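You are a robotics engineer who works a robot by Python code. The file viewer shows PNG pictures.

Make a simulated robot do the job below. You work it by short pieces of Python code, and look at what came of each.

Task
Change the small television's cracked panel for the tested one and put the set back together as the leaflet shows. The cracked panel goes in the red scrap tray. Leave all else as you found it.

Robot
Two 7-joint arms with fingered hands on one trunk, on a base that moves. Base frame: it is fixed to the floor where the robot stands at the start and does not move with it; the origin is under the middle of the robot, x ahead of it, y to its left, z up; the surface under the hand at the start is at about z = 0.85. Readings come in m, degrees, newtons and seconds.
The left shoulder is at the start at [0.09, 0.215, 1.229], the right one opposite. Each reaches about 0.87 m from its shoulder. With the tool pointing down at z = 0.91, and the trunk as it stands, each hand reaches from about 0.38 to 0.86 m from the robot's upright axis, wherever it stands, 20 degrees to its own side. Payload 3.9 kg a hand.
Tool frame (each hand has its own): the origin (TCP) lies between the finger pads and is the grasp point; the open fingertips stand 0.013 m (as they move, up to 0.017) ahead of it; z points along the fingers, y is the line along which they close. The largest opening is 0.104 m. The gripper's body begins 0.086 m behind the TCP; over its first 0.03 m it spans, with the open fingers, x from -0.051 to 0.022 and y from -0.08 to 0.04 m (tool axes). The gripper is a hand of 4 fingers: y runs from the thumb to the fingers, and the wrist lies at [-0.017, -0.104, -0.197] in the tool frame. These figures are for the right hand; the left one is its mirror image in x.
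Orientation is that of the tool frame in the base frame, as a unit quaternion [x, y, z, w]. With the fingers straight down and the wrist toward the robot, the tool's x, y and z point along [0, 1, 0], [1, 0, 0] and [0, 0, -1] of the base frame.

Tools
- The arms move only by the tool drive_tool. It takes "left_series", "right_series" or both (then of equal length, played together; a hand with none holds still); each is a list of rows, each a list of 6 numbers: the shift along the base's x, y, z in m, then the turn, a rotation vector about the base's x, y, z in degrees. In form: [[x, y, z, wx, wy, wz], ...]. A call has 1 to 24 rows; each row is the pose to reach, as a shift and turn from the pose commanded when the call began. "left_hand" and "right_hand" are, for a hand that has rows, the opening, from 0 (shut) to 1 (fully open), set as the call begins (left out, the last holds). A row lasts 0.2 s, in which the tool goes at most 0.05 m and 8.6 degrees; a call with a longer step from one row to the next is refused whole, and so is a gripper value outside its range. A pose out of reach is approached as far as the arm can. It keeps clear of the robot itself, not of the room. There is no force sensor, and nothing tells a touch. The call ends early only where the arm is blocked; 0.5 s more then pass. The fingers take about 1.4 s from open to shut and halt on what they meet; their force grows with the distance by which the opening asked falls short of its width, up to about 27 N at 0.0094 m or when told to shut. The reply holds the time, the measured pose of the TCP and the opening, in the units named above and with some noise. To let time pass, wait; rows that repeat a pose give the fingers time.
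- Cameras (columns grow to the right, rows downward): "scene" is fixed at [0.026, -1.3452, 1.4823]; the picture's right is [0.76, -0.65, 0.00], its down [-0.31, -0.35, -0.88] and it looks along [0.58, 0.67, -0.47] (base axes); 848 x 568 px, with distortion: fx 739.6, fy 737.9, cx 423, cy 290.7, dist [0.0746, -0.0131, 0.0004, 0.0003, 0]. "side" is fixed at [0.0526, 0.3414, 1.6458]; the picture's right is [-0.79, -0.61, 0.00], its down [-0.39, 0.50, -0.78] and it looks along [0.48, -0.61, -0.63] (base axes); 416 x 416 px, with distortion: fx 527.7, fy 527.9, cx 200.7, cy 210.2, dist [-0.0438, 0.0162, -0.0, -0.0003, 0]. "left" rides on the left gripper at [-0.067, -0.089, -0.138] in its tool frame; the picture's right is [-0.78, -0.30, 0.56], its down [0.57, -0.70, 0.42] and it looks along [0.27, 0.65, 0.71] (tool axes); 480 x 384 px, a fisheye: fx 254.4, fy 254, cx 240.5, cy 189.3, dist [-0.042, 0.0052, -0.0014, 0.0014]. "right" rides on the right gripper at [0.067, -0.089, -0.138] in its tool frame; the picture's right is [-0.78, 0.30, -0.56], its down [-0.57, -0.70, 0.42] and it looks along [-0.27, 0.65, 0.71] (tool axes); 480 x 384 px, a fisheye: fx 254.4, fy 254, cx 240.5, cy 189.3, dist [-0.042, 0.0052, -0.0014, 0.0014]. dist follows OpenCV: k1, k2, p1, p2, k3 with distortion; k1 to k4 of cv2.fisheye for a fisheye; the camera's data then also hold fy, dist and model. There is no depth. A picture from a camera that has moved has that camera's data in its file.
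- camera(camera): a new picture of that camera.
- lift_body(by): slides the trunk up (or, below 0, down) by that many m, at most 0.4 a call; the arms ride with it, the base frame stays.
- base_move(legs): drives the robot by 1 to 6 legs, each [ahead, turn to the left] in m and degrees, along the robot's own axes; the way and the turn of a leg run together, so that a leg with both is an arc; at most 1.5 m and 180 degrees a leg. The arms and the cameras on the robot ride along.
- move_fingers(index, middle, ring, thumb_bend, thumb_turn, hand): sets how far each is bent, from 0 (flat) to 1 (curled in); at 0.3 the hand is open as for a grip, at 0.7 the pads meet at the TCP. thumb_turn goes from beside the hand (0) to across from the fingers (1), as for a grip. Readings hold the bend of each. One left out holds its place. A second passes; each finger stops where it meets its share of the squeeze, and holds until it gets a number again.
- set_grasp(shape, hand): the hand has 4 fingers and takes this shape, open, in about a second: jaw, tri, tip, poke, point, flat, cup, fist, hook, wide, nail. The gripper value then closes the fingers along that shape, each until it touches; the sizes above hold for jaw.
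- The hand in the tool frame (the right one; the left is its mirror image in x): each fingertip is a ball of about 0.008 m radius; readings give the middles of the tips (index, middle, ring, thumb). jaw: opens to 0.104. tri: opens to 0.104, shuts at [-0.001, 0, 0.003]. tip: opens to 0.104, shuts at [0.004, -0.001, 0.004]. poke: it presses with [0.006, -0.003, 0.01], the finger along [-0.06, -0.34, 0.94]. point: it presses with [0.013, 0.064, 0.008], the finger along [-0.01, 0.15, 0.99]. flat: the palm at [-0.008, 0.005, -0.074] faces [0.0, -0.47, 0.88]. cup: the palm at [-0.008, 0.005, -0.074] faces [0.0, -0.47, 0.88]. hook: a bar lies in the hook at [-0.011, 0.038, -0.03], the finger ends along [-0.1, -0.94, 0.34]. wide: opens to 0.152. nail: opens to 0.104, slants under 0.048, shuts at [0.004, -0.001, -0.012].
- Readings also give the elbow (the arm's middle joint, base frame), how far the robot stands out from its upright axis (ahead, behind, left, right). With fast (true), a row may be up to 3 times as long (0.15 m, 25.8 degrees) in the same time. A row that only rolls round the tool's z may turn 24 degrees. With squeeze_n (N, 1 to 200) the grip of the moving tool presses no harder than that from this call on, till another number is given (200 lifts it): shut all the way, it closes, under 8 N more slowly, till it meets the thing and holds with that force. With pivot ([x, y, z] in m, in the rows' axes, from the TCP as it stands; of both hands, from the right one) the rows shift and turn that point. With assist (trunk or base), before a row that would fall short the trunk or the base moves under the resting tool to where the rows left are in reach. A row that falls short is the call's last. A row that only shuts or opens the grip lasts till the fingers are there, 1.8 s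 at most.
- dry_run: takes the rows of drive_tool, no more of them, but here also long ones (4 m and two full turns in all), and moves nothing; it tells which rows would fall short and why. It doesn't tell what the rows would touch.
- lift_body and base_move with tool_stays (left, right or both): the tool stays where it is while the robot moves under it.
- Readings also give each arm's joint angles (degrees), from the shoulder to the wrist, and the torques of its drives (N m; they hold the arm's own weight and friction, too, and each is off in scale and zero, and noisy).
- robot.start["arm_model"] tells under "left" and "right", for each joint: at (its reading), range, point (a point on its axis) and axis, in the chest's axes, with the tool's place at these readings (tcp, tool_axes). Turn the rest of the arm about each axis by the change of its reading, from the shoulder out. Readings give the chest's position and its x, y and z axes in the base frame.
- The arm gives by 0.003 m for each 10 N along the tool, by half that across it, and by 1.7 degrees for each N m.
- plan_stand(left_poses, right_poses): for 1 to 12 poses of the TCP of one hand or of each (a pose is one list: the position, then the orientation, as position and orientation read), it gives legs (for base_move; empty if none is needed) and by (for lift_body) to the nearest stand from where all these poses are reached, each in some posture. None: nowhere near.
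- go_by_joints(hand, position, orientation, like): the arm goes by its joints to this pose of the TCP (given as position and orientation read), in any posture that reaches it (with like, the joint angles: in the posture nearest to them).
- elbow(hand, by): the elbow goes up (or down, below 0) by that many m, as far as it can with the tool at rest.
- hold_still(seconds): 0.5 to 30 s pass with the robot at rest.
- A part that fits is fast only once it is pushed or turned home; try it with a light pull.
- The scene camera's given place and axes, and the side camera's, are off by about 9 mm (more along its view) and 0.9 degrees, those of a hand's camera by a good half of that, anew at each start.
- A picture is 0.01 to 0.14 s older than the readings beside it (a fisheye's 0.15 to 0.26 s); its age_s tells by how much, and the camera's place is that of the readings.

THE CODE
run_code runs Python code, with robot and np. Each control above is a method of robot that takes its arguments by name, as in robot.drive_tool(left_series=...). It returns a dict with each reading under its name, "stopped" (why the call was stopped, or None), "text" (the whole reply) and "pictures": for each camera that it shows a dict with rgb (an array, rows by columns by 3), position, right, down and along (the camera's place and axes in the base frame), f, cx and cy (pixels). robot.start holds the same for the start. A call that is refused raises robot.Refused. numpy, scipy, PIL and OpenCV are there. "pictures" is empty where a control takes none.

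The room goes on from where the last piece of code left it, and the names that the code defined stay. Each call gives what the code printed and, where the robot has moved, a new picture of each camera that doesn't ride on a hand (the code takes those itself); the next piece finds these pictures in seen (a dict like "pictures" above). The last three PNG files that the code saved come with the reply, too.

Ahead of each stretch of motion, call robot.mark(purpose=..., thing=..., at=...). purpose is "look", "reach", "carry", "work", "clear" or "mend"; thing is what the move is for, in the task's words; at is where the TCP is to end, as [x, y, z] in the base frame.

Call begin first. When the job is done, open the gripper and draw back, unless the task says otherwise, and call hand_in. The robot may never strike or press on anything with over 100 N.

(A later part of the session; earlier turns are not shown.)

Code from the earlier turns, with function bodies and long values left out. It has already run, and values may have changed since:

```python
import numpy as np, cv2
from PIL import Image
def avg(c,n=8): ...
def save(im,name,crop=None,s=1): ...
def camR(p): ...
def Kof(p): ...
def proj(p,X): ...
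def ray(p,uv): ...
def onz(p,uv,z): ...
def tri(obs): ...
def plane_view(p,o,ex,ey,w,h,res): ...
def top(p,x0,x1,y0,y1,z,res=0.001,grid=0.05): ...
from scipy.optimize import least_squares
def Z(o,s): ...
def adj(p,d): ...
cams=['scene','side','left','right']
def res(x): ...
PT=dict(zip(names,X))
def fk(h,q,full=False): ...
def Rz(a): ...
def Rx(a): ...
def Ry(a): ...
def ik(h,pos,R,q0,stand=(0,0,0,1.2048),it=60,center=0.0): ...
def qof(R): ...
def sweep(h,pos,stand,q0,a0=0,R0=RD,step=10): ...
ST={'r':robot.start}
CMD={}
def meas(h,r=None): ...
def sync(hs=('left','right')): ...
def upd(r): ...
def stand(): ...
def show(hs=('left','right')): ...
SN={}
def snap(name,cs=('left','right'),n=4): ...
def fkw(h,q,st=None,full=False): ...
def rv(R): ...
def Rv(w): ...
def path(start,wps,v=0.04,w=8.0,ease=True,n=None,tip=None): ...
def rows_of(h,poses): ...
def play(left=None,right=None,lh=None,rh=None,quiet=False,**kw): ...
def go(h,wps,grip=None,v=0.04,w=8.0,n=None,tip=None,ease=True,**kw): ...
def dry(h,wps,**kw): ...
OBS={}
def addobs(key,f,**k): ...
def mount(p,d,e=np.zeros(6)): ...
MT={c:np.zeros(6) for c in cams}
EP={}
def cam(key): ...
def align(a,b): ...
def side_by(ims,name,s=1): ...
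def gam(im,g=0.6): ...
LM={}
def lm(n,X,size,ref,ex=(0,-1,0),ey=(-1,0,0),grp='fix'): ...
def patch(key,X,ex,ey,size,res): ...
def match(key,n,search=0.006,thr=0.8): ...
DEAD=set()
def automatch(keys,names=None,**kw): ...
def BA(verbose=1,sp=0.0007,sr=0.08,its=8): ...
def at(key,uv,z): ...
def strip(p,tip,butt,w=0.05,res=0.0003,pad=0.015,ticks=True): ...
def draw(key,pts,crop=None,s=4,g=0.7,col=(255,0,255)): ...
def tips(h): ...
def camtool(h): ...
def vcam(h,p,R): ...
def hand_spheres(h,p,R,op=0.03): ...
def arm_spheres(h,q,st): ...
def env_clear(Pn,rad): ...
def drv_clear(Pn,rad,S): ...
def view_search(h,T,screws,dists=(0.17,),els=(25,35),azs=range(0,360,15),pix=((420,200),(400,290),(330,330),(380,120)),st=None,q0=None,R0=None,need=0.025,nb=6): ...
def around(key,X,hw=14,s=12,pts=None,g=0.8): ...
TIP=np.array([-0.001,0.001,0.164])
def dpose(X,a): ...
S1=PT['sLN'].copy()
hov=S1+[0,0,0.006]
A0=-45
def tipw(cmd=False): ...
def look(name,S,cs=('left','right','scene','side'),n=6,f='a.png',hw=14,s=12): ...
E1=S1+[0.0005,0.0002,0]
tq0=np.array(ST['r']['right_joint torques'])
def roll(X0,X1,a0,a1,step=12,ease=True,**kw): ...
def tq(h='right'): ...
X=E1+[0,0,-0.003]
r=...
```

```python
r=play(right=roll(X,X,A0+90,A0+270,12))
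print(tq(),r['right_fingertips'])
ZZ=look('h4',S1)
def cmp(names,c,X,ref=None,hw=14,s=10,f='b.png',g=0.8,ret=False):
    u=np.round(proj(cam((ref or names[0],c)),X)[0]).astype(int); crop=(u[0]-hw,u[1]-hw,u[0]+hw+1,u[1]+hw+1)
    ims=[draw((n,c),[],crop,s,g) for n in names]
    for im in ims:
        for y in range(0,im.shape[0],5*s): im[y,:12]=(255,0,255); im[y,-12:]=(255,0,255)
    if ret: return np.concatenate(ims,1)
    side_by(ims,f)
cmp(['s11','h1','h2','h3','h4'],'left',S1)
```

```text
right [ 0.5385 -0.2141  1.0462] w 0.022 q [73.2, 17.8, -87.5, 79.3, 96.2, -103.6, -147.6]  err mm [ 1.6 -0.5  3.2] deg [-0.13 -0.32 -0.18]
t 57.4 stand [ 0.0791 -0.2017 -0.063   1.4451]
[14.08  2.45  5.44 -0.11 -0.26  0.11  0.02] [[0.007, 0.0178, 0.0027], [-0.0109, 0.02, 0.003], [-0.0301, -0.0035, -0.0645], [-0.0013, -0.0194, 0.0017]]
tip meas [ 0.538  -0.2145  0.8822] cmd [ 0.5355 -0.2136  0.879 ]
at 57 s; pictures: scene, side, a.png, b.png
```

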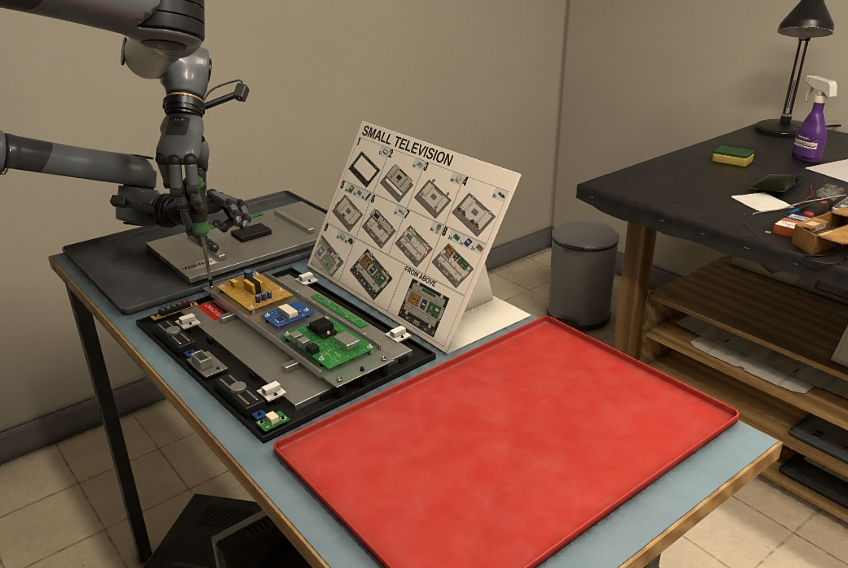

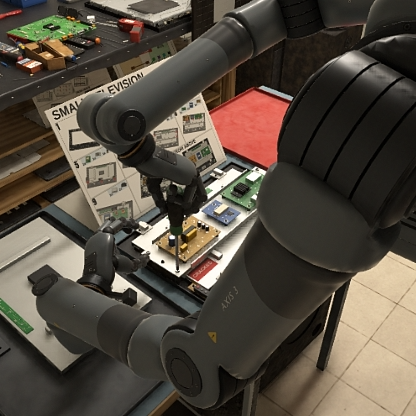

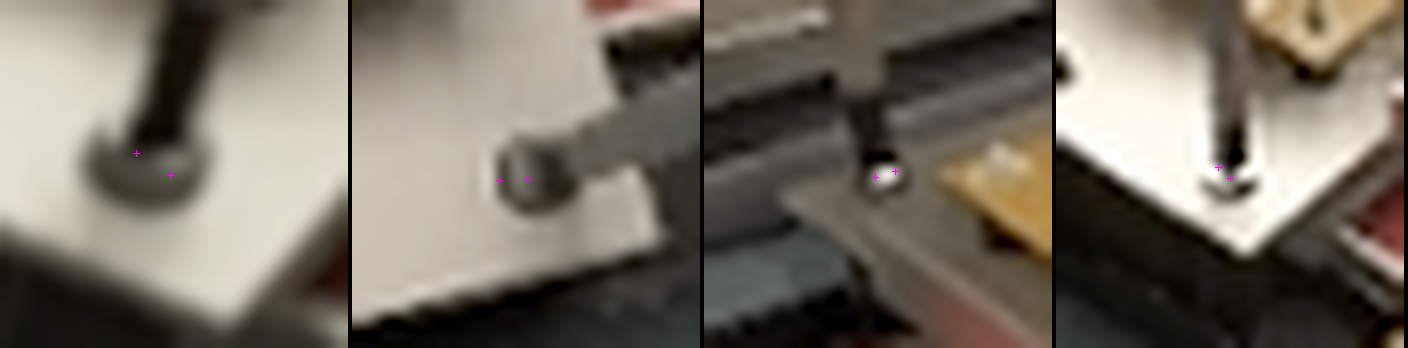

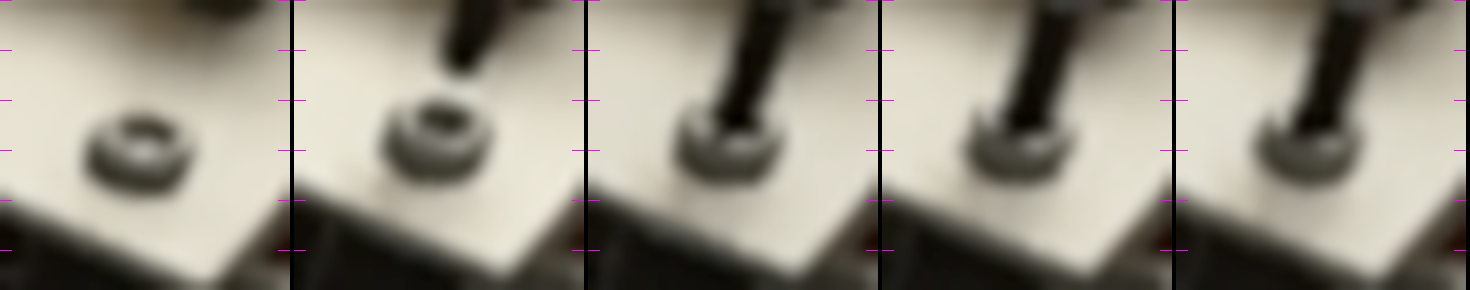

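```python
from scipy import ndimage as ndi
def gray(key): return SN[key]['rgb'].astype(float).mean(2)
def reg(A,B,box,init=(0,0),mask=None):
    """shift (du,dv) of B against A inside box"""
    v,u=np.mgrid[box[1]:box[3],box[0]:box[2]].astype(float)
    if mask is not None: m=mask(u,v); u=u[m]; v=v[m]
    u=u.ravel();v=v.ravel(); a=ndi.map_coordinates(A,[v,u],order=1); Bs=ndi.spline_filter(B)
    def f(x):
        b=ndi.map_coordinates(Bs,[v+x[1],u+x[0]],order=3,prefilter=False); M=np.c_[b,np.ones_like(b)]
        return M@np.linalg.lstsq(M,a,rcond=None)[0]-a
    s=least_squares(f,np.array(init,float)+1e-3,diff_step=None); return s.x,np.sqrt(np.mean(s.fun**2))
u0=np.round(proj(cam(('s11','left')),S1)[0]).astype(int); up=np.round(proj(cam(('s11','left')),PT['pinL'])[0]).astype(int)
def rise(n,ref='h2'):
    A=gray((ref,'left'));B=gray((n,'left'))
    a,ea=reg(A,B,(u0[0]-8,u0[1]+1,u0[0]+8,u0[1]+7)); b,eb=reg(A,B,(u0[0]-8,u0[1]+8,u0[0]+16,u0[1]+18)); c,ec=reg(A,B,(up[0]-7,up[1]-7,up[0]+7,up[1]+7))
    print(n,np.round(a,2),np.round(b,2),np.round(c,2),'rel',np.round(a-b,2),np.round([ea,eb,ec],1))
for n in ['s11','h1','h3','h4']: rise(n)
print(proj(cam(('s11','left')),[S1,S1+[0,0,0.001]]))
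```

```text
s11 [0.09 1.  ] [-0.36  1.19] [0.25 0.9 ] rel [ 0.45 -0.19] [14.3  5.9  4.4]
h1 [ 0.25 -0.15] [ 0.3  -0.09] [ 0.18 -0.12] rel [-0.05 -0.05] [3.7 2.7 3.4]
h3 [-0.36 -0.08] [-0.3   0.03] [-0.36 -0.04] rel [-0.06 -0.11] [3.6 2.  3.4]
h4 [-0.63 -0.  ] [-0.77  0.41] [-0.71  0.38] rel [ 0.14 -0.42] [6.4 3.1 4.1]
[[328.61736138 327.52452421]
 [328.93943166 326.55921522]]
at 57 s; pictures: none, as the robot has not moved
```

```python
A1=A0+270
go('right',[dpose(E1+[0,0,0.006],A1)],v=0.005,ease=False,quiet=True)
ZZ=look('h5',S1,f='b.png')
r=play(right=roll(E1+[0,0,0.007],E1+[0,0,0.004],A1,A0,22))
ZZ=look('h6',S1); rise('h5'); rise('h6')
wp=[dpose(hov,-85)]+[dpose(hov,a) for a in range(-65,296,20)]; dry('right',wp)
```

```text
tip meas [ 0.5358 -0.2139  0.8879] cmd [ 0.5355 -0.2136  0.888 ]
right [ 0.5354 -0.2121  1.0505] w 0.0218 q [25.6, 13.4, -64.3, 101.0, -6.1, -113.5, 109.2]  err mm [-0.1  0.1  0.5] deg [-0.19  0.17 -0.18]
t 61.5 stand [ 0.0803 -0.2017 -0.0573  1.4455]
tip meas [ 0.5349 -0.2141  0.8865] cmd [ 0.5355 -0.2136  0.886 ]
h5 [0.31 0.23] [0.06 0.73] [0.06 0.58] rel [ 0.24 -0.5 ] [5.8 3.8 3.8]
h6 [ 0.44 -0.52] [ 0.38 -0.13] [ 0.38 -0.12] rel [ 0.06 -0.39] [6.4 2.8 3.5]
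right hand would fall short: row 1 (row 1: joint 6, 7 at its end (1 is at the shoulder); short by 0.001 m and 4.0 degrees; another posture of the arm reaches the last pose; with assist the robot looks for a place from which the rows are in reach)
right fingertips at the last pose, as now bent (base frame): [[0.55, -0.226, 1.049], [0.534, -0.235, 1.049], [0.507, -0.222, 1.117], [0.528, -0.195, 1.05]]
at 62 s; pictures: scene, side, b.png, a.png
```

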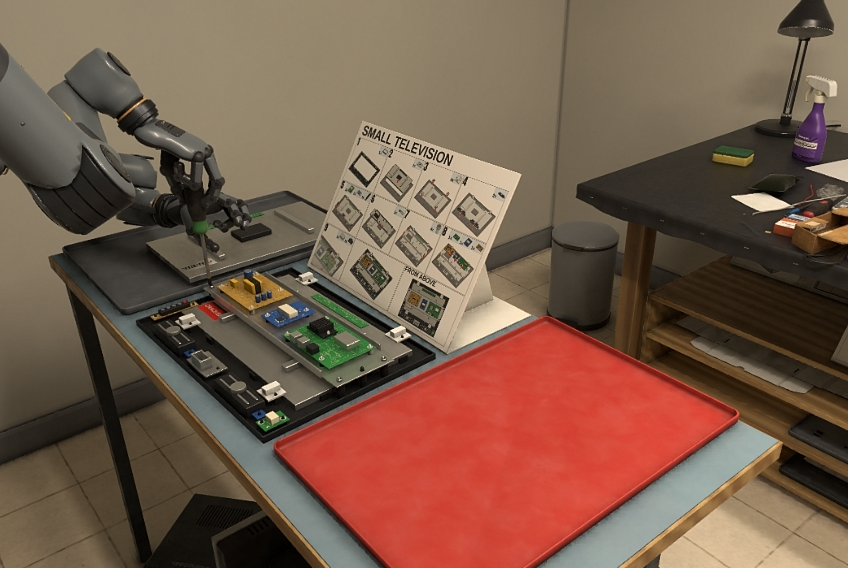

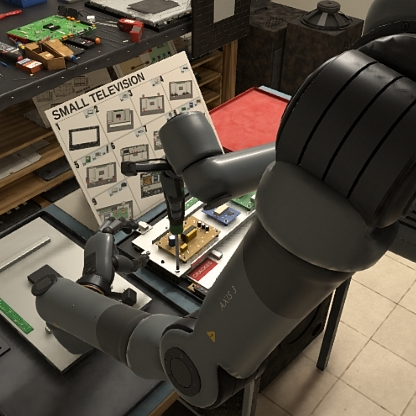

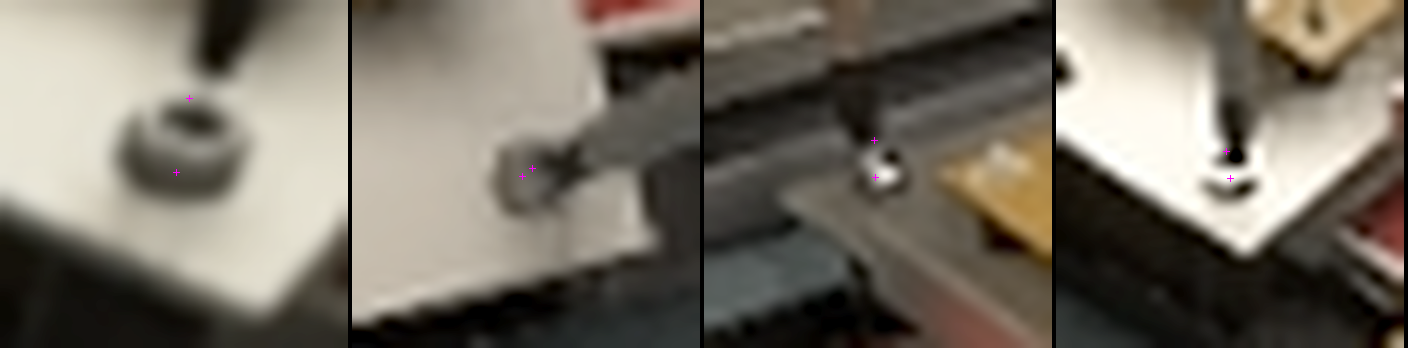

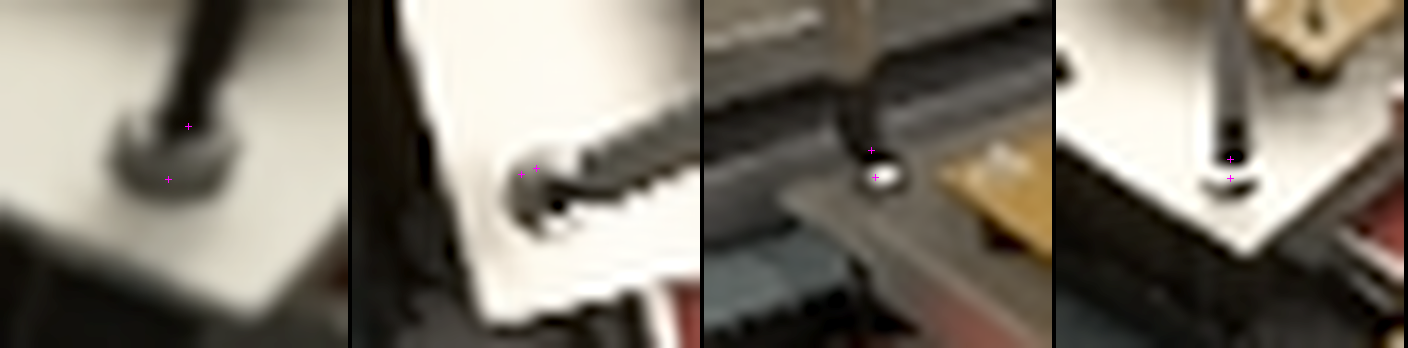

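```python
def strips(name,S,cs=cams,f='a.png',L=0.125,res=0.00015,w=0.03,ret=False):
    ims=[]
    for c in cs:
        im,ex=strip(cam((name,c)),S,S+[0,0,L],w=w,res=res,pad=0.008,ticks=False); cc=int(round(w/2/res))
        for r_ in range(0,im.shape[0],40): im[r_:r_+6,cc]=(255,0,255)
        r_=int((L+0.008)/res); im[r_,:30]=(0,255,255); ims.append(im)
    if ret: return ims
    side_by(ims,f)
side_by(sum([strips(n,S1,['scene','left','right'],ret=True,w=0.026) for n in('h1','h3','h6')],[]),'a.png')
```

```text
at 62 s; pictures: a.png
```

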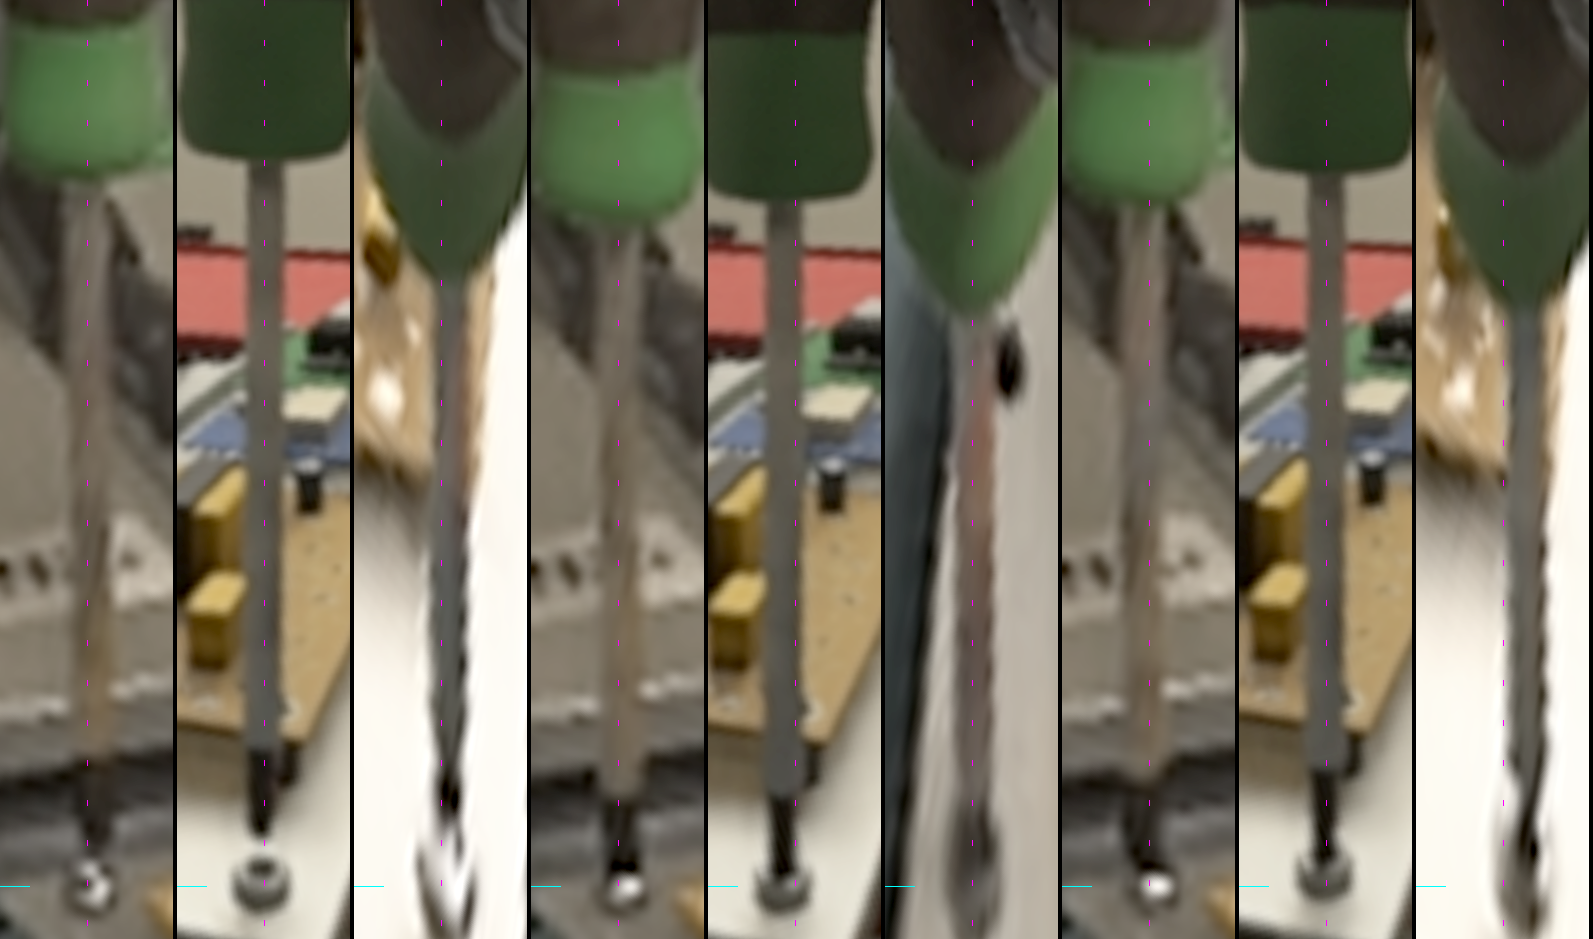

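```python
vc=vcam('right',np.zeros(3),np.eye(3))
def rawcam(name): q=dict(vc); q['rgb']=SN[name,'right']['rgb']; return q
def toolviews(names,f='a.png'):
    side_by([draw(rawcam(n),[TIP,TIP*[1,1,0]+[0,0,0.151],[-0.001,0.001,0.062]],(158,228,228,284),5,0.7) for n in names],f)
toolviews(['s11','h1','h3'],'a.png'); toolviews(['h4','h5','h6'],'b.png')
def collar(name):
    im=SN[name,'right']['rgb'].astype(float); sub=im[235:275,188:228]
    g=(sub[...,1]-0.5*(sub[...,0]+sub[...,2]))/(sub.mean(2)+10); w=np.clip((g-0.15)/0.25,0,1); v,u=np.mgrid[235:275,188:228]
    return np.array([(w*u).sum()/w.sum(),(w*v).sum()/w.sum(),w.sum()])
for n in ['s11','h1','h2','h3','h4','h5','h6']: print(n,np.round(collar(n),2),SN[n,'right']['rd']['right_fingertips'])
```

```text
s11 [204.54 255.65 288.55] [[0.0077, 0.0185, 0.0044], [-0.0106, 0.0202, 0.0038], [-0.0301, -0.0035, -0.0645], [-0.0006, -0.0203, 0.0023]]
h1 [202.42 253.37 136.62] [[0.0077, 0.0185, 0.0044], [-0.0106, 0.0202, 0.0038], [-0.0301, -0.0035, -0.0645], [-0.0007, -0.0192, 0.0025]]
h2 [202.94 254.3  141.65] [[0.0077, 0.0185, 0.0044], [-0.0106, 0.0202, 0.0038], [-0.0301, -0.0035, -0.0645], [-0.0007, -0.0192, 0.0025]]
h3 [204.26 255.28 254.41] [[0.0077, 0.0185, 0.0044], [-0.0109, 0.02, 0.003], [-0.0301, -0.0035, -0.0645], [-0.0007, -0.0192, 0.0025]]
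h4 [202.24 251.44 260.58] [[0.007, 0.0178, 0.0027], [-0.0109, 0.02, 0.003], [-0.0301, -0.0035, -0.0645], [-0.0013, -0.0194, 0.0017]]
h5 [202.85 252.02 265.25] [[0.007, 0.0178, 0.0027], [-0.0109, 0.02, 0.003], [-0.0301, -0.0035, -0.0645], [-0.0013, -0.0194, 0.0017]]
h6 [202.54 254.67 149.33] [[0.007, 0.0178, 0.0027], [-0.0109, 0.02, 0.003], [-0.0301, -0.0035, -0.0645], [-0.0001, -0.0186, 0.0017]]
at 62 s; pictures: a.png, b.png
```

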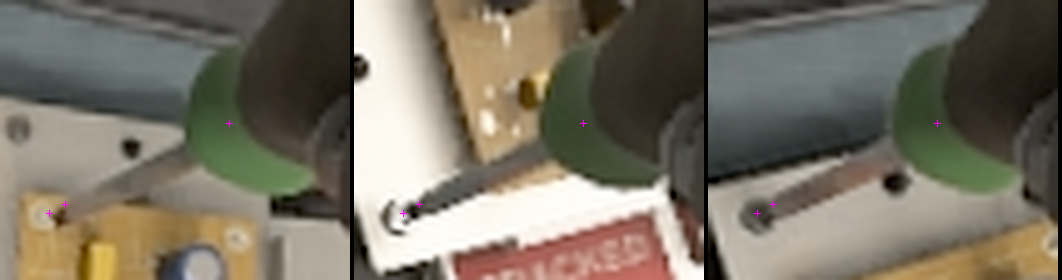

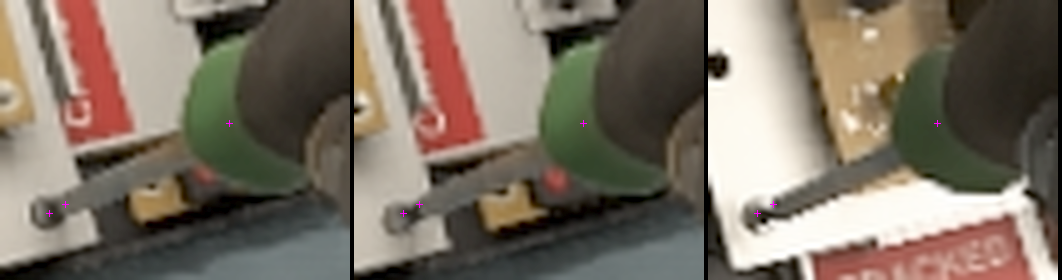

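```python
def refine(key,names=None,search=0.004,thr=0.8,verbose=False,store=False):
    names=names or [n for n in LM if LM[n]['grp'] not in DEAD]
    EP.setdefault(key,np.zeros(6)); ob={}
    for n in names:
        if LM[n]['ref']==key: continue
        m=match(key,n,search,thr)
        if m: ob[n]=m[0]
    if len(ob)<2:
        if verbose: print(key,'few',len(ob))
        return ob
    Xs=np.array([PT[n] for n in ob]); uv=np.array(list(ob.values()))
    f=lambda e:np.r_[((proj(mount(SN[key],MT[key[1]],e),Xs)-uv)/0.15).ravel(),e[:3]/0.0008,np.degrees(e[3:])/0.1]
    s=least_squares(f,EP[key],loss='soft_l1',x_scale=1e-3); EP[key]=s.x
    if verbose: print(key,len(ob),np.round(s.x[:3]*1000,1),np.round(np.degrees(s.x[3:]),2),'med',np.round(np.median(np.linalg.norm(s.fun[:-6].reshape(-1,2),axis=1))*0.15,2))
    if store: OBS.setdefault(key,{}).update(ob)
    return ob
# more landmarks on the set, from the sharp close picture
RS=('s11','right')
Image.fromarray(top(cam(RS),0.38,0.74,-0.5,-0.15,0.88,res=0.0004,grid=0.02)).save('a.png')
Image.fromarray(top(cam(('s8','right')),0.38,0.74,-0.65,-0.18,0.88,res=0.0004,grid=0.02)).save('b.png')
for n in('h1','h2','h3','h4','h5','h6'):
    for c in('left','right'): refine((n,c),verbose=True)
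```

```text
('h1', 'left') 15 [ 0.2 -0.2 -0.6] [ 0.15 -0.09 -0.2 ] med 0.11
('h1', 'right') 21 [0.6 1.8 0.6] [ 0.   -0.04 -0.03] med 0.09
('h2', 'left') 2 [-0.1  0.6 -1.1] [ 0.02 -0.49 -0.65] med 0.9
('h2', 'right') 22 [1.2 0.7 0.2] [-0.07 -0.02 -0.08] med 0.1
('h3', 'left') few 1
('h3', 'right') 3 [-0.2  1.7 -2.7] [ 0.05  0.02 -0.91] med 0.09
('h4', 'left') few 1
('h4', 'right') few 1
('h5', 'left') few 0
('h5', 'right') 2 [ 1.1 -1.5 -0. ] [-0.03 -0.06 -0.02] med 0.09
('h6', 'left') few 1
('h6', 'right') few 0
at 62 s; pictures: a.png, b.png
```

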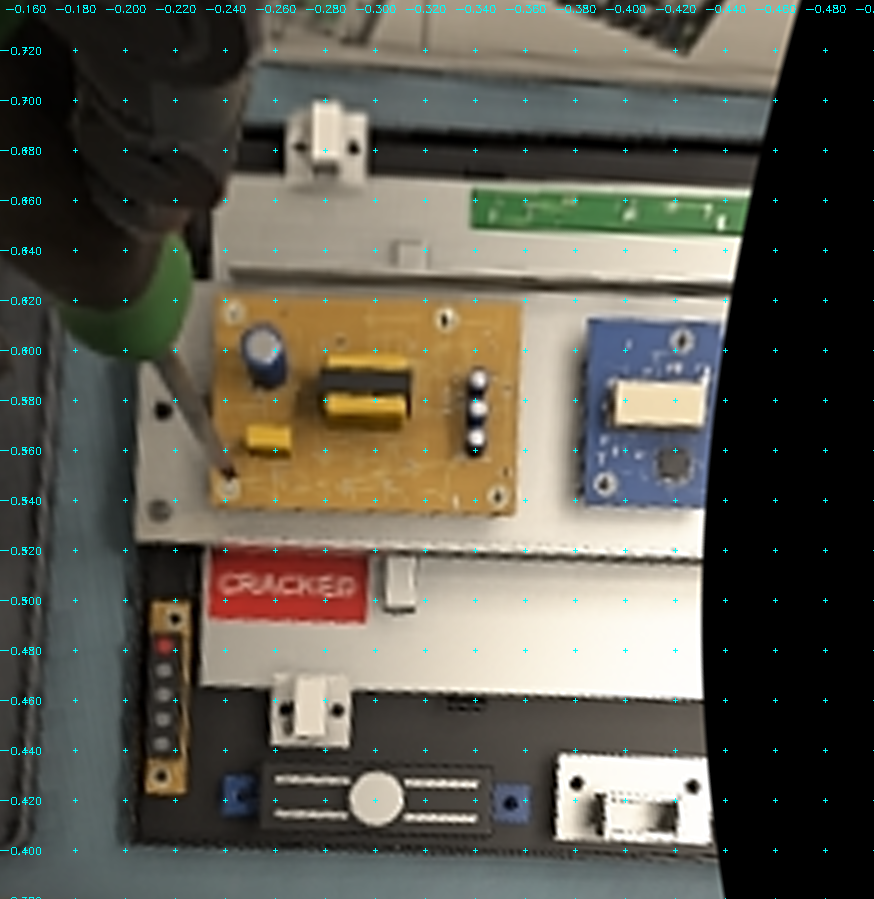

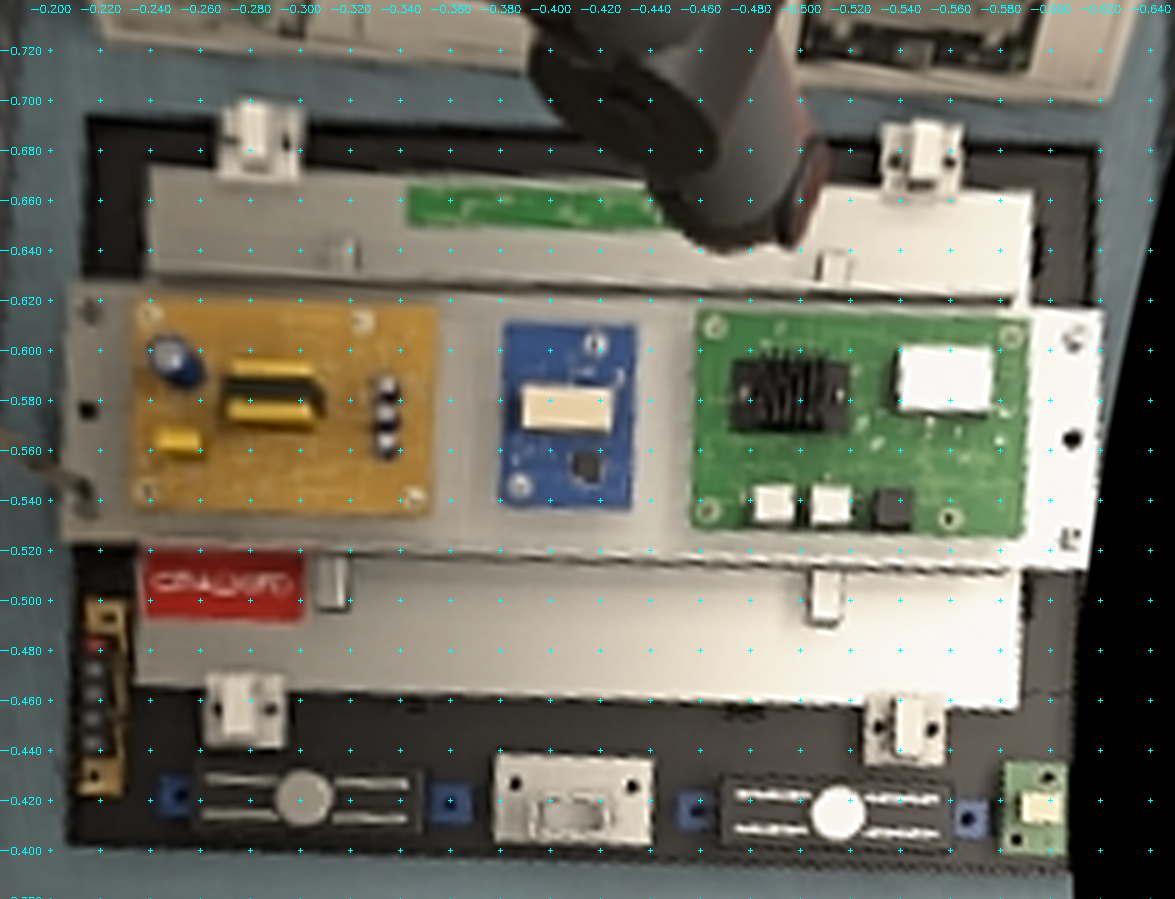

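```python
for n in('h1','h2','h3','h4','h5','h6'):
    for c in('left','right'):
        EP[n,c]=np.zeros(6); refine((n,c),search=0.012,verbose=False); refine((n,c),verbose=True)
    rd=SN[n,'left']['rd']; print('   ',SN[n,'left']['position'],np.round(cam((n,'left'))['position'],4),rd['left_position'],rd['left_joint angles'],rd['robot x, y, heading'],rd['chest position'],rd['chest axes'][2])
side_by([draw(('h6','right'),[PT[n] for n in LM],None,1.6),draw(('h6','left'),[PT[n] for n in LM],None,1.6)],'a.png')
```

```text
('h1', 'left') 14 [ 0.  -0.1 -1.5] [ 0.08 -0.14 -0.19] med 0.13
('h1', 'right') 21 [0.6 1.8 0.7] [ 0.   -0.04 -0.03] med 0.08
    [ 0.4877 -0.0474  1.006 ] [ 0.4903 -0.0474  0.9994] [0.6005, -0.174, 0.9512] [12.5, 10.2, -7.0, 57.4, 115.1, -60.6, -72.3] [0.0792, -0.2004, 0.1] [0.0811, -0.2005, 1.445] [0.0002, -0.0001, 1.0]
('h2', 'left') 14 [-0.2 -0.9 -1.6] [ 0.09 -0.09 -0.29] med 0.14
('h2', 'right') 21 [1.4 0.5 0. ] [-0.07 -0.02 -0.09] med 0.09
    [ 0.4879 -0.0465  1.0064] [ 0.4903 -0.0473  0.9997] [0.5992, -0.1712, 0.9511] [12.5, 10.2, -7.0, 57.4, 115.1, -60.7, -72.3] [0.0792, -0.2004, 0.1] [0.079, -0.2016, 1.4452] [-0.0007, 0.0001, 1.0]
('h3', 'left') 13 [-0.3 -1.5 -0.3] [ 0.18 -0.01 -0.29] med 0.08
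('h3', 'right') 13 [-0.9  1.8 -1.7] [-0.   -0.04 -0.93] med 0.24
    [ 0.4883 -0.0467  1.0063] [ 0.4906 -0.0481  1.0009] [0.5996, -0.1715, 0.9509] [12.3, 10.3, -7.1, 57.8, 115.1, -60.5, -72.1] [0.0792, -0.2004, 0.1] [0.0795, -0.2018, 1.4451] [-0.0003, -0.0001, 1.0]
('h4', 'left') 13 [-1.  -1.5 -0.4] [ 0.13  0.01 -0.21] med 0.08
('h4', 'right') 2 [ 0.7 -1.4 -0.1] [-0.03 -0.06 -0.2 ] med 0.28
    [ 0.4881 -0.047   1.0068] [ 0.4896 -0.0484  1.0013] [0.5993, -0.1717, 0.9515] [12.3, 10.3, -7.2, 58.0, 115.0, -60.4, -71.9] [0.0793, -0.2004, 0.1] [0.0791, -0.2017, 1.4451] [-0.0006, 0.0001, 1.0]
('h5', 'left') 14 [ 0.4 -0.6 -2.5] [ 0.21 -0.07 -0.13] med 0.15
('h5', 'right') 2 [ 1.  -1.4 -0. ] [-0.03 -0.06 -0.01] med 0.09
    [ 0.4875 -0.0474  1.0072] [ 0.4905 -0.048   0.9996] [0.5991, -0.1724, 0.9518] [12.6, 10.1, -7.0, 57.2, 115.1, -60.7, -72.4] [0.0792, -0.2004, 0.1] [0.08, -0.2008, 1.4463] [-0.0002, 0.0001, 1.0]
('h6', 'left') 14 [-0.   0.1 -2.5] [ 0.12 -0.1  -0.12] med 0.14
('h6', 'right') 20 [ 0.9 -0.  -0.1] [ 0.35 -0.06  1.04] med 0.11
    [ 0.4877 -0.0474  1.0069] [ 0.4902 -0.0473  0.9993] [0.5994, -0.1723, 0.9513] [12.3, 10.3, -7.1, 57.8, 115.1, -60.5, -72.0] [0.0792, -0.2004, 0.1] [0.0803, -0.2017, 1.4455] [0.0002, 0.0001, 1.0]
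at 62 s; pictures: a.png
```

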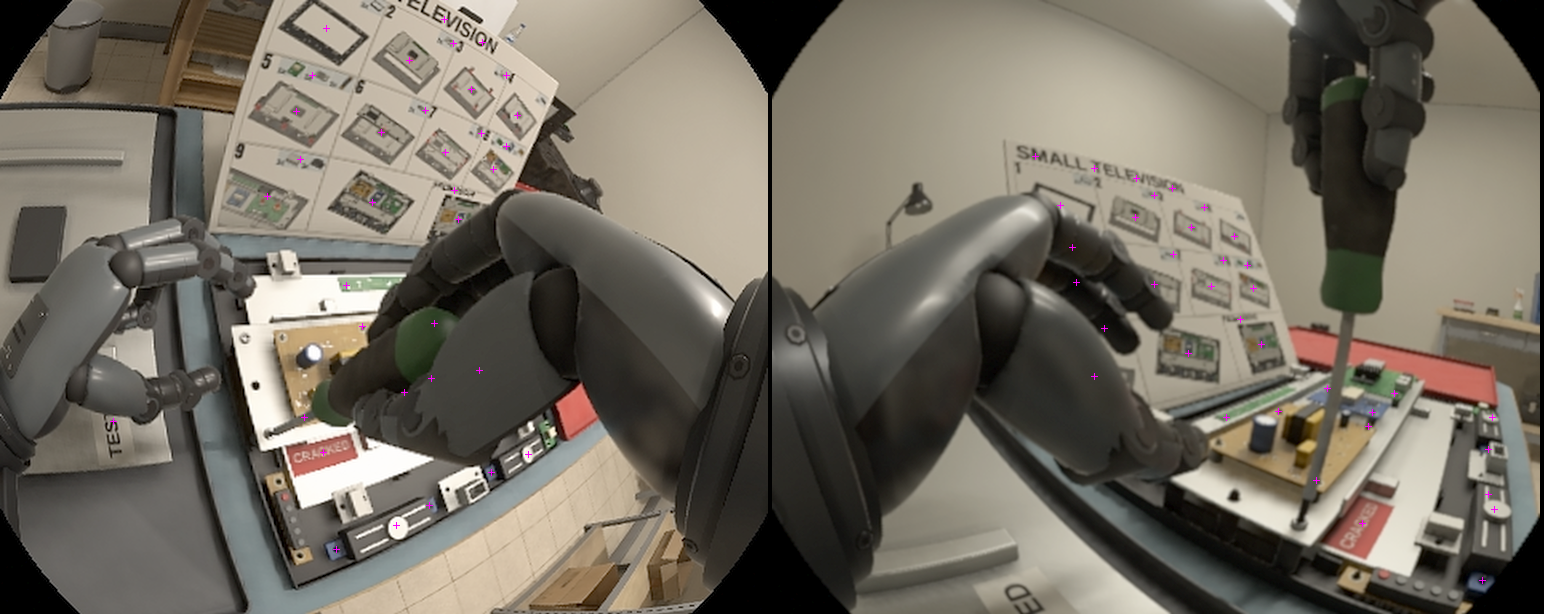

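```python
def rest(t=0.5): return upd(robot.hold_still(seconds=t))
rest(); show()
snap('h7',cams,6)
for c in('left','right'): refine(('h7',c),search=0.008); refine(('h7',c),verbose=True)
from scipy.special import erf
def shaft_fit(key,S,z0=0.02,z1=0.09,x_init=None,dbg=False):
    """lateral offset (m) of the shaft at the height of S, its slope, and the lateral unit vector"""
    p=cam(key); v=S-p['position']; ex=np.cross([0,0,-1.],v); ex/=np.linalg.norm(ex)
    zs=np.arange(z0,z1,0.0015); xs=np.arange(-0.014,0.01401,0.0002)
    Xg=S+zs[:,None,None]*np.array([0,0,1.])+xs[None,:,None]*ex; m=proj(p,Xg.reshape(-1,3)).reshape(len(zs),len(xs),2).astype(np.float32)
    I=cv2.remap(p['rgb'].astype(np.float32),m[...,0],m[...,1],cv2.INTER_CUBIC); I=np.log(I+40)
    pix=np.linalg.norm(S+zs[:,None]*np.array([0,0,1.])-p['position'],axis=1)/p['f']; sg=pix*(0.85 if key[1]=='left' else 0.55)
    def cost(x0,sl):
        c=x0+sl*zs; u=xs[None]-c[:,None]; s_=sg[:,None]*1.414; a=0.5*(erf((u+0.0026)/s_)-erf((u-0.0026)/s_))
        W=(np.abs(u)<0.0026+3.0*sg[:,None]+0.0005).astype(float); hw=0.0026+3*sg[:,None]
        B=np.stack([a,(1-a)*(u<0),(1-a)*(u>=0)],2)*W[...,None]; Y=I*W[...,None]
        G=np.einsum('rxi,rxj->rij',B,B)+1e-9*np.eye(3); co=np.linalg.solve(G,np.einsum('rxi,rxc->ric',B,Y)); res=((Y-np.einsum('rxi,ric->rxc',B,co))**2).sum((1,2))
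        mu=Y.sum(1)/W.sum(1)[:,None]; tot=(((I-mu[:,None])*W[...,None])**2).sum((1,2))
        return np.mean((res+0.05)/(tot+0.05))
    zm=(z0+z1)/2; best=min((cost(x-sl*zm,sl),x,sl) for x in np.arange(-0.006,0.0061,0.0004) for sl in(-0.02,0,0.02))
    from scipy.optimize import minimize
    s=minimize(lambda x:cost(x[0]*1e-3-x[1]*1e-2*zm,x[1]*1e-2),[best[1]*1e3,best[2]*1e2],method='Nelder-Mead',options=dict(xatol=0.02,fatol=1e-5,initial_simplex=np.array([best[1]*1e3,best[2]*1e2])+np.array([[0,0],[0.4,0],[0,1.]])))
    xm,sl=s.x[0]*1e-3,s.x[1]*1e-2
    return xm-sl*zm,sl,ex,s.fun
for n in('h1','h2','h3','h4','h5','h6','h7'):
    o=[]
    for c in cams:
        x0,sl,ex,q=shaft_fit((n,c),S1,z1=0.075 if c=='right' else 0.09); o.append('%s %5.1f (%4.1f deg, %.2f, az %4.0f)'%(c,x0*1e3,np.degrees(sl),q,np.degrees(np.arctan2(ex[1],ex[0]))))
    print(n,' | '.join(o))
side_by(strips('h7',S1,ret=True,w=0.026),'a.png')
```

```text
left [ 0.5994 -0.1723  0.9514] w 0.0461 q [12.3, 10.3, -7.1, 57.8, 115.1, -60.5, -72.0]  err mm [-2.5 -0.  -1.6] deg [-0.12  0.04 -0.5 ]
right [ 0.5352 -0.2122  1.0507] w 0.0218 q [25.6, 13.5, -64.4, 101.2, -6.2, -113.5, 109.1]  err mm [-0.3  0.   0.7] deg [-0.19  0.17 -0.08]
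t 62.1 stand [ 0.0803 -0.2015 -0.063   1.4455]
('h7', 'left') 14 [-0.  -0.8 -2. ] [ 0.19 -0.09 -0.15] med 0.13
('h7', 'right') 21 [ 1.  -0.   0.4] [ 0.   -0.05 -0.2 ] med 0.08
h1 scene   6.4 (-0.5 deg, 0.12, az  -24) | side   1.0 (-0.7 deg, 0.11, az -139) | left   0.4 ( 0.1 deg, 0.09, az -165) | right   4.4 ( 1.8 deg, 0.04, az -170)
h2 scene   0.2 (-0.5 deg, 0.12, az  -24) | side  -0.1 ( 0.1 deg, 0.14, az -139) | left   0.2 ( 0.1 deg, 0.09, az -165) | right   5.0 ( 1.3 deg, 0.04, az -170)
h3 scene   5.9 (-0.2 deg, 0.15, az  -24) | side   0.1 (-0.1 deg, 0.13, az -139) | left  -0.0 (-0.1 deg, 0.09, az -165) | right   6.0 (-0.4 deg, 0.04, az  -82)
h4 scene   5.8 (-0.2 deg, 0.14, az  -24) | side  -0.0 ( 0.1 deg, 0.14, az -139) | left   0.8 (-0.4 deg, 0.07, az -165) | right  -2.5 ( 1.6 deg, 0.18, az   99)
h5 scene   3.4 ( 1.4 deg, 0.18, az  -24) | side   1.3 (-0.9 deg, 0.09, az -139) | left   0.7 (-0.4 deg, 0.08, az -165) | right  -3.1 ( 2.1 deg, 0.21, az   99)
h6 scene  -1.6 ( 0.4 deg, 0.17, az  -24) | side   1.3 (-0.8 deg, 0.11, az -139) | left   0.5 (-0.3 deg, 0.09, az -165) | right   5.0 ( 1.1 deg, 0.04, az -170)
h7 scene   4.5 ( 0.3 deg, 0.16, az  -24) | side  -3.7 (-0.4 deg, 0.10, az -139) | left   2.0 (-0.2 deg, 0.09, az -165) | right   1.7 ( 0.7 deg, 0.06, az -170)
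at 62 s; pictures: scene, side, a.png
```

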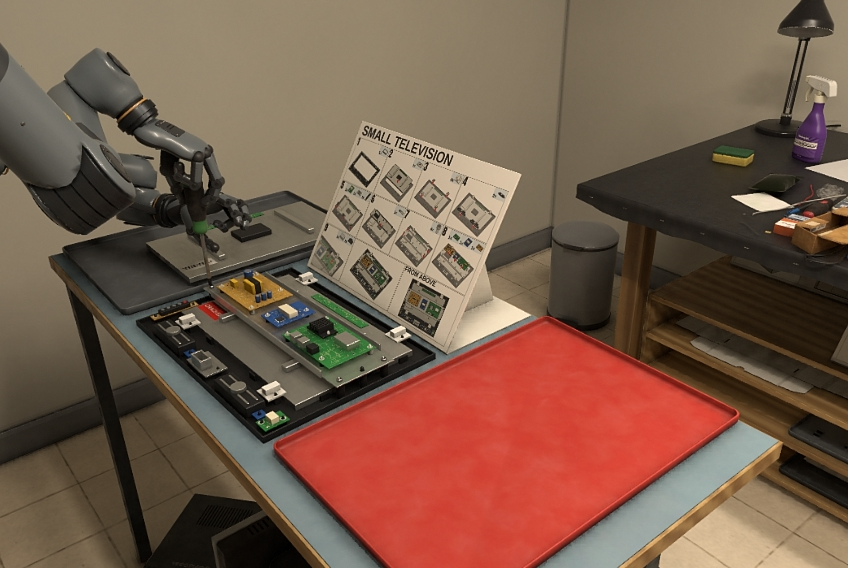

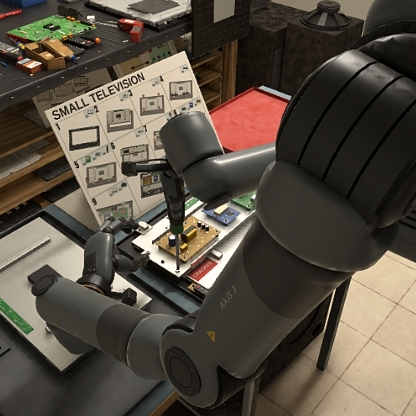

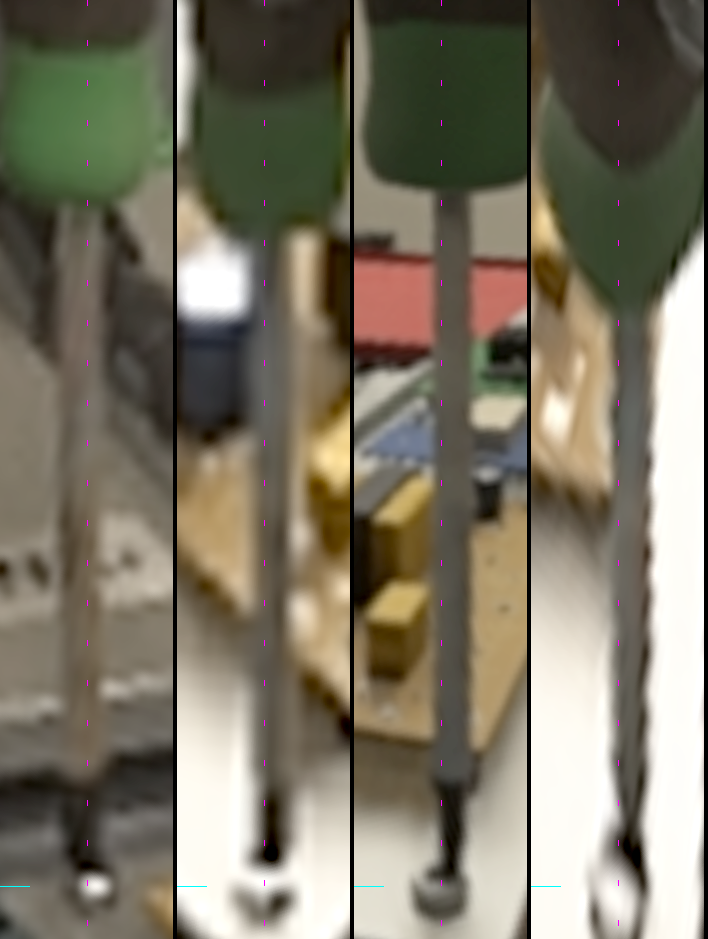

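```python
from scipy.optimize import minimize
def shaft_fit(key,S,z0=0.02,z1=0.09,slope=0.0):
    p=cam(key); v=S-p['position']; ex=np.cross([0,0,-1.],v); ex/=np.linalg.norm(ex)
    zs=np.arange(z0,z1,0.002); xs=np.arange(-0.016,0.01601,0.0002)
    Xg=S+zs[:,None,None]*np.array([0,0,1.])+xs[None,:,None]*ex; m=proj(p,Xg.reshape(-1,3)).reshape(len(zs),len(xs),2).astype(np.float32)
    I=cv2.remap(p['rgb'].astype(np.float32),m[...,0],m[...,1],cv2.INTER_CUBIC); I=np.log(np.maximum(I,0)+60)
    pix=np.linalg.norm(S+zs[:,None]*np.array([0,0,1.])-p['position'],axis=1)/p['f']; sg=pix*(0.85 if key[1]=='left' else 0.55); zm=(z0+z1)/2
    def cost(xm,sl,wc,ww):
        c=xm+sl*(zs-zm); u=xs[None]-c[:,None]; s_=sg[:,None]*1.414; a=0.5*(erf((u+0.0026)/s_)-erf((u-0.0026)/s_))
        W=(np.abs(xs[None]-wc)<0.0026+2.5*sg[:,None]+ww).astype(float)
        B=np.stack([a,(1-a)*(u<0),(1-a)*(u>=0)],2)*W[...,None]; Y=I*W[...,None]
        G=np.einsum('rxi,rxj->rij',B,B)+1e-9*np.eye(3); co=np.linalg.solve(G,np.einsum('rxi,rxc->ric',B,Y)); res=((Y-np.einsum('rxi,ric->rxc',B,co))**2).sum((1,2))
        mu=Y.sum(1)/W.sum(1)[:,None]; tot=(((I-mu[:,None])*W[...,None])**2).sum((1,2))
        return np.mean((res+0.03)/(tot+0.03))
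    xm=min(np.arange(-0.005,0.0051,0.0002),key=lambda x:cost(x,slope,0,0.005))
    s=minimize(lambda x:cost(x[0]*1e-3,x[1]*1e-2,xm,0.001)+0.002*(x[1]-slope*100)**2,[xm*1e3,slope*100],method='Nelder-Mead',options=dict(xatol=0.02,fatol=1e-5,initial_simplex=np.array([xm*1e3,slope*100])+np.array([[0,0],[0.3,0],[0,.5]])))
    xm,sl=s.x[0]*1e-3,s.x[1]*1e-2
    return xm-sl*zm,sl,ex,s.fun
def offset(name,S,cs=cams,verbose=True):
    A=[];b=[];o=[]
    for c in cs:
        x0,sl,ex,q=shaft_fit((name,c),S,z1=0.075 if c=='right' else 0.09); w={'left':1/.3,'right':1/.4,'scene':1/.4,'side':1/.6}[c]*(1 if q<0.3 else 0.2)
        o.append('%s %4.1f (%4.1f, %.2f, az %4.0f)'%(c,x0*1e3,np.degrees(sl),q,np.degrees(np.arctan2(ex[1],ex[0])))); A.append(ex[:2]*w); b.append(x0*1e3*w)
    A=np.array(A);b=np.array(b); s=least_squares(lambda d:np.r_[A@d-b,d/3],[0,0],loss='soft_l1')
    if verbose: print(name,' | '.join(o),'->',np.round(s.x,1))
    return np.r_[s.x*1e-3,0]
for n in('h1','h2','h3','h4','h5','h6','h7'): d=offset(n,S1)
```

```text
h1 scene  0.7 (-0.4, 0.15, az  -24) | side  0.9 (-0.5, 0.11, az -139) | left  0.3 ( 0.2, 0.11, az -165) | right  0.0 ( 0.5, 0.06, az -170) -> [ 0.1 -1.4]
h2 scene  0.2 (-0.5, 0.12, az  -24) | side -0.0 ( 0.1, 0.13, az -139) | left  0.3 ( 0.1, 0.10, az -165) | right  0.2 ( 0.5, 0.06, az -170) -> [-0.1 -0.4]
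h3 scene  0.5 (-0.5, 0.15, az  -24) | side  0.1 (-0.0, 0.13, az -139) | left  0.0 (-0.2, 0.09, az -165) | right  0.3 ( 0.1, 0.12, az  -82) -> [ 0.2 -0.4]
h4 scene -0.2 ( 0.1, 0.20, az  -24) | side  0.1 (-0.0, 0.13, az -139) | left  0.7 (-0.3, 0.07, az -165) | right -1.2 ( 0.2, 0.27, az   99) -> [-0.4 -1. ]
h5 scene -1.5 ( 0.3, 0.22, az  -24) | side  1.2 (-0.5, 0.10, az -139) | left  0.5 (-0.3, 0.09, az -165) | right -1.3 ( 0.3, 0.30, az   99) -> [-0.5 -1.1]
h6 scene -1.4 ( 0.2, 0.16, az  -24) | side  1.2 (-0.6, 0.11, az -139) | left  0.4 (-0.2, 0.10, az -165) | right  0.2 ( 0.2, 0.07, az -170) -> [-0.8  1. ]
h7 scene -1.2 (-0.2, 0.24, az  -24) | side  1.4 (-0.4, 0.11, az -139) | left  1.9 (-0.1, 0.10, az -165) | right  1.9 ( 0.4, 0.06, az -170) -> [-1.7 -0.7]
at 62 s; pictures: none, as the robot has not moved
```

```python
CNT={'n':7}
def stroke(aim,h,a0,a1,dz,endcorr=None,press=0.003,step=13,back=True,hoverh=0.004):
    """aim: point of the head (first height); h: the head's present rise; dz: expected rise in this stroke"""
    e=aim if endcorr is None else endcorr
    X0=aim+[0,0,h-press]; X1=np.array([e[0],e[1],X0[2]+dz])
    s=[dpose(aim+[0,0,h+0.001],a0),dpose(X0+[0,0,0.001],a0),dpose(X0,a0)]+roll(X0,X1,a0,a1,step)
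    r=play(right=s,quiet=True); t=tipw()-tipw(True)
    print('stroke end: tip err',np.round(t*1e3,1),'rot',np.round(rv(meas('right')[1]@CMD['right'][1].T),1),'t7',tq()[6],'w',r['right_width'])
    if r.get('stopped') or not back: return r
    return ret(aim,h+dz,a1,a0,hoverh)
def ret(aim,h,a1,a0,hoverh=0.004):
    X1=tipw(True); top_=aim[2]+h+0.007
    s=[dpose([X1[0],X1[1],(X1[2]+top_)/2],a1),dpose([X1[0],X1[1],top_],a1)]+roll([X1[0],X1[1],top_],aim+[0,0,h+hoverh],a1,a0,22)
    r=play(right=s,quiet=True); rest(); return r
def check(S,cs=cams,f='a.png',n=5):
    CNT['n']+=1; name='h%d'%CNT['n']; snap(name,cs,n)
    for c in cs:
        if c in('left','right'): refine((name,c),search=0.008); refine((name,c))
    d=offset(name,S,cs)
    if f: side_by([im[-330:] for im in strips(name,S,cs,ret=True,w=0.03)],f)
    return name,d
def rise(n,ref='h7'):
    A=gray((ref,'left'));B=gray((n,'left'))
    b,eb=reg(A,B,(u0[0]-8,u0[1]+8,u0[0]+16,u0[1]+18)); best=min((reg(A,B,(u0[0]-8,u0[1]+0,u0[0]+8,u0[1]+6),init=b+[0.3*k,-k]) for k in(0,1,2,3)),key=lambda x:x[1]); a,ea=best
    print(n,'rise px',np.round(a-b,2),round(ea,1)); return -(a-b)[1]
E1=E1+[0.0017,0.0003,0]; E1e=S1+[0.001,0.0008,0]
stroke(E1,0.0004,A0,A1,0.0005,E1e)
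name,d=check(S1); rise(name); cmp(['h7',name],'left',S1)
```

```text
stroke end: tip err [-0.9 -0.3  4.2] rot [ 0.1  0.1 -0.2] t7 -0.02 w 0.0224
h8 scene  0.3 ( 0.2, 0.18, az  -24) | side -1.8 (-0.2, 0.07, az -139) | left -1.4 (-0.1, 0.11, az -165) | right -0.8 ( 0.1, 0.06, az -171) -> [0.9 1.4]
h8 rise px [-0.02 -0.11] 9.5
at 73 s; pictures: scene, side, a.png, b.png
```

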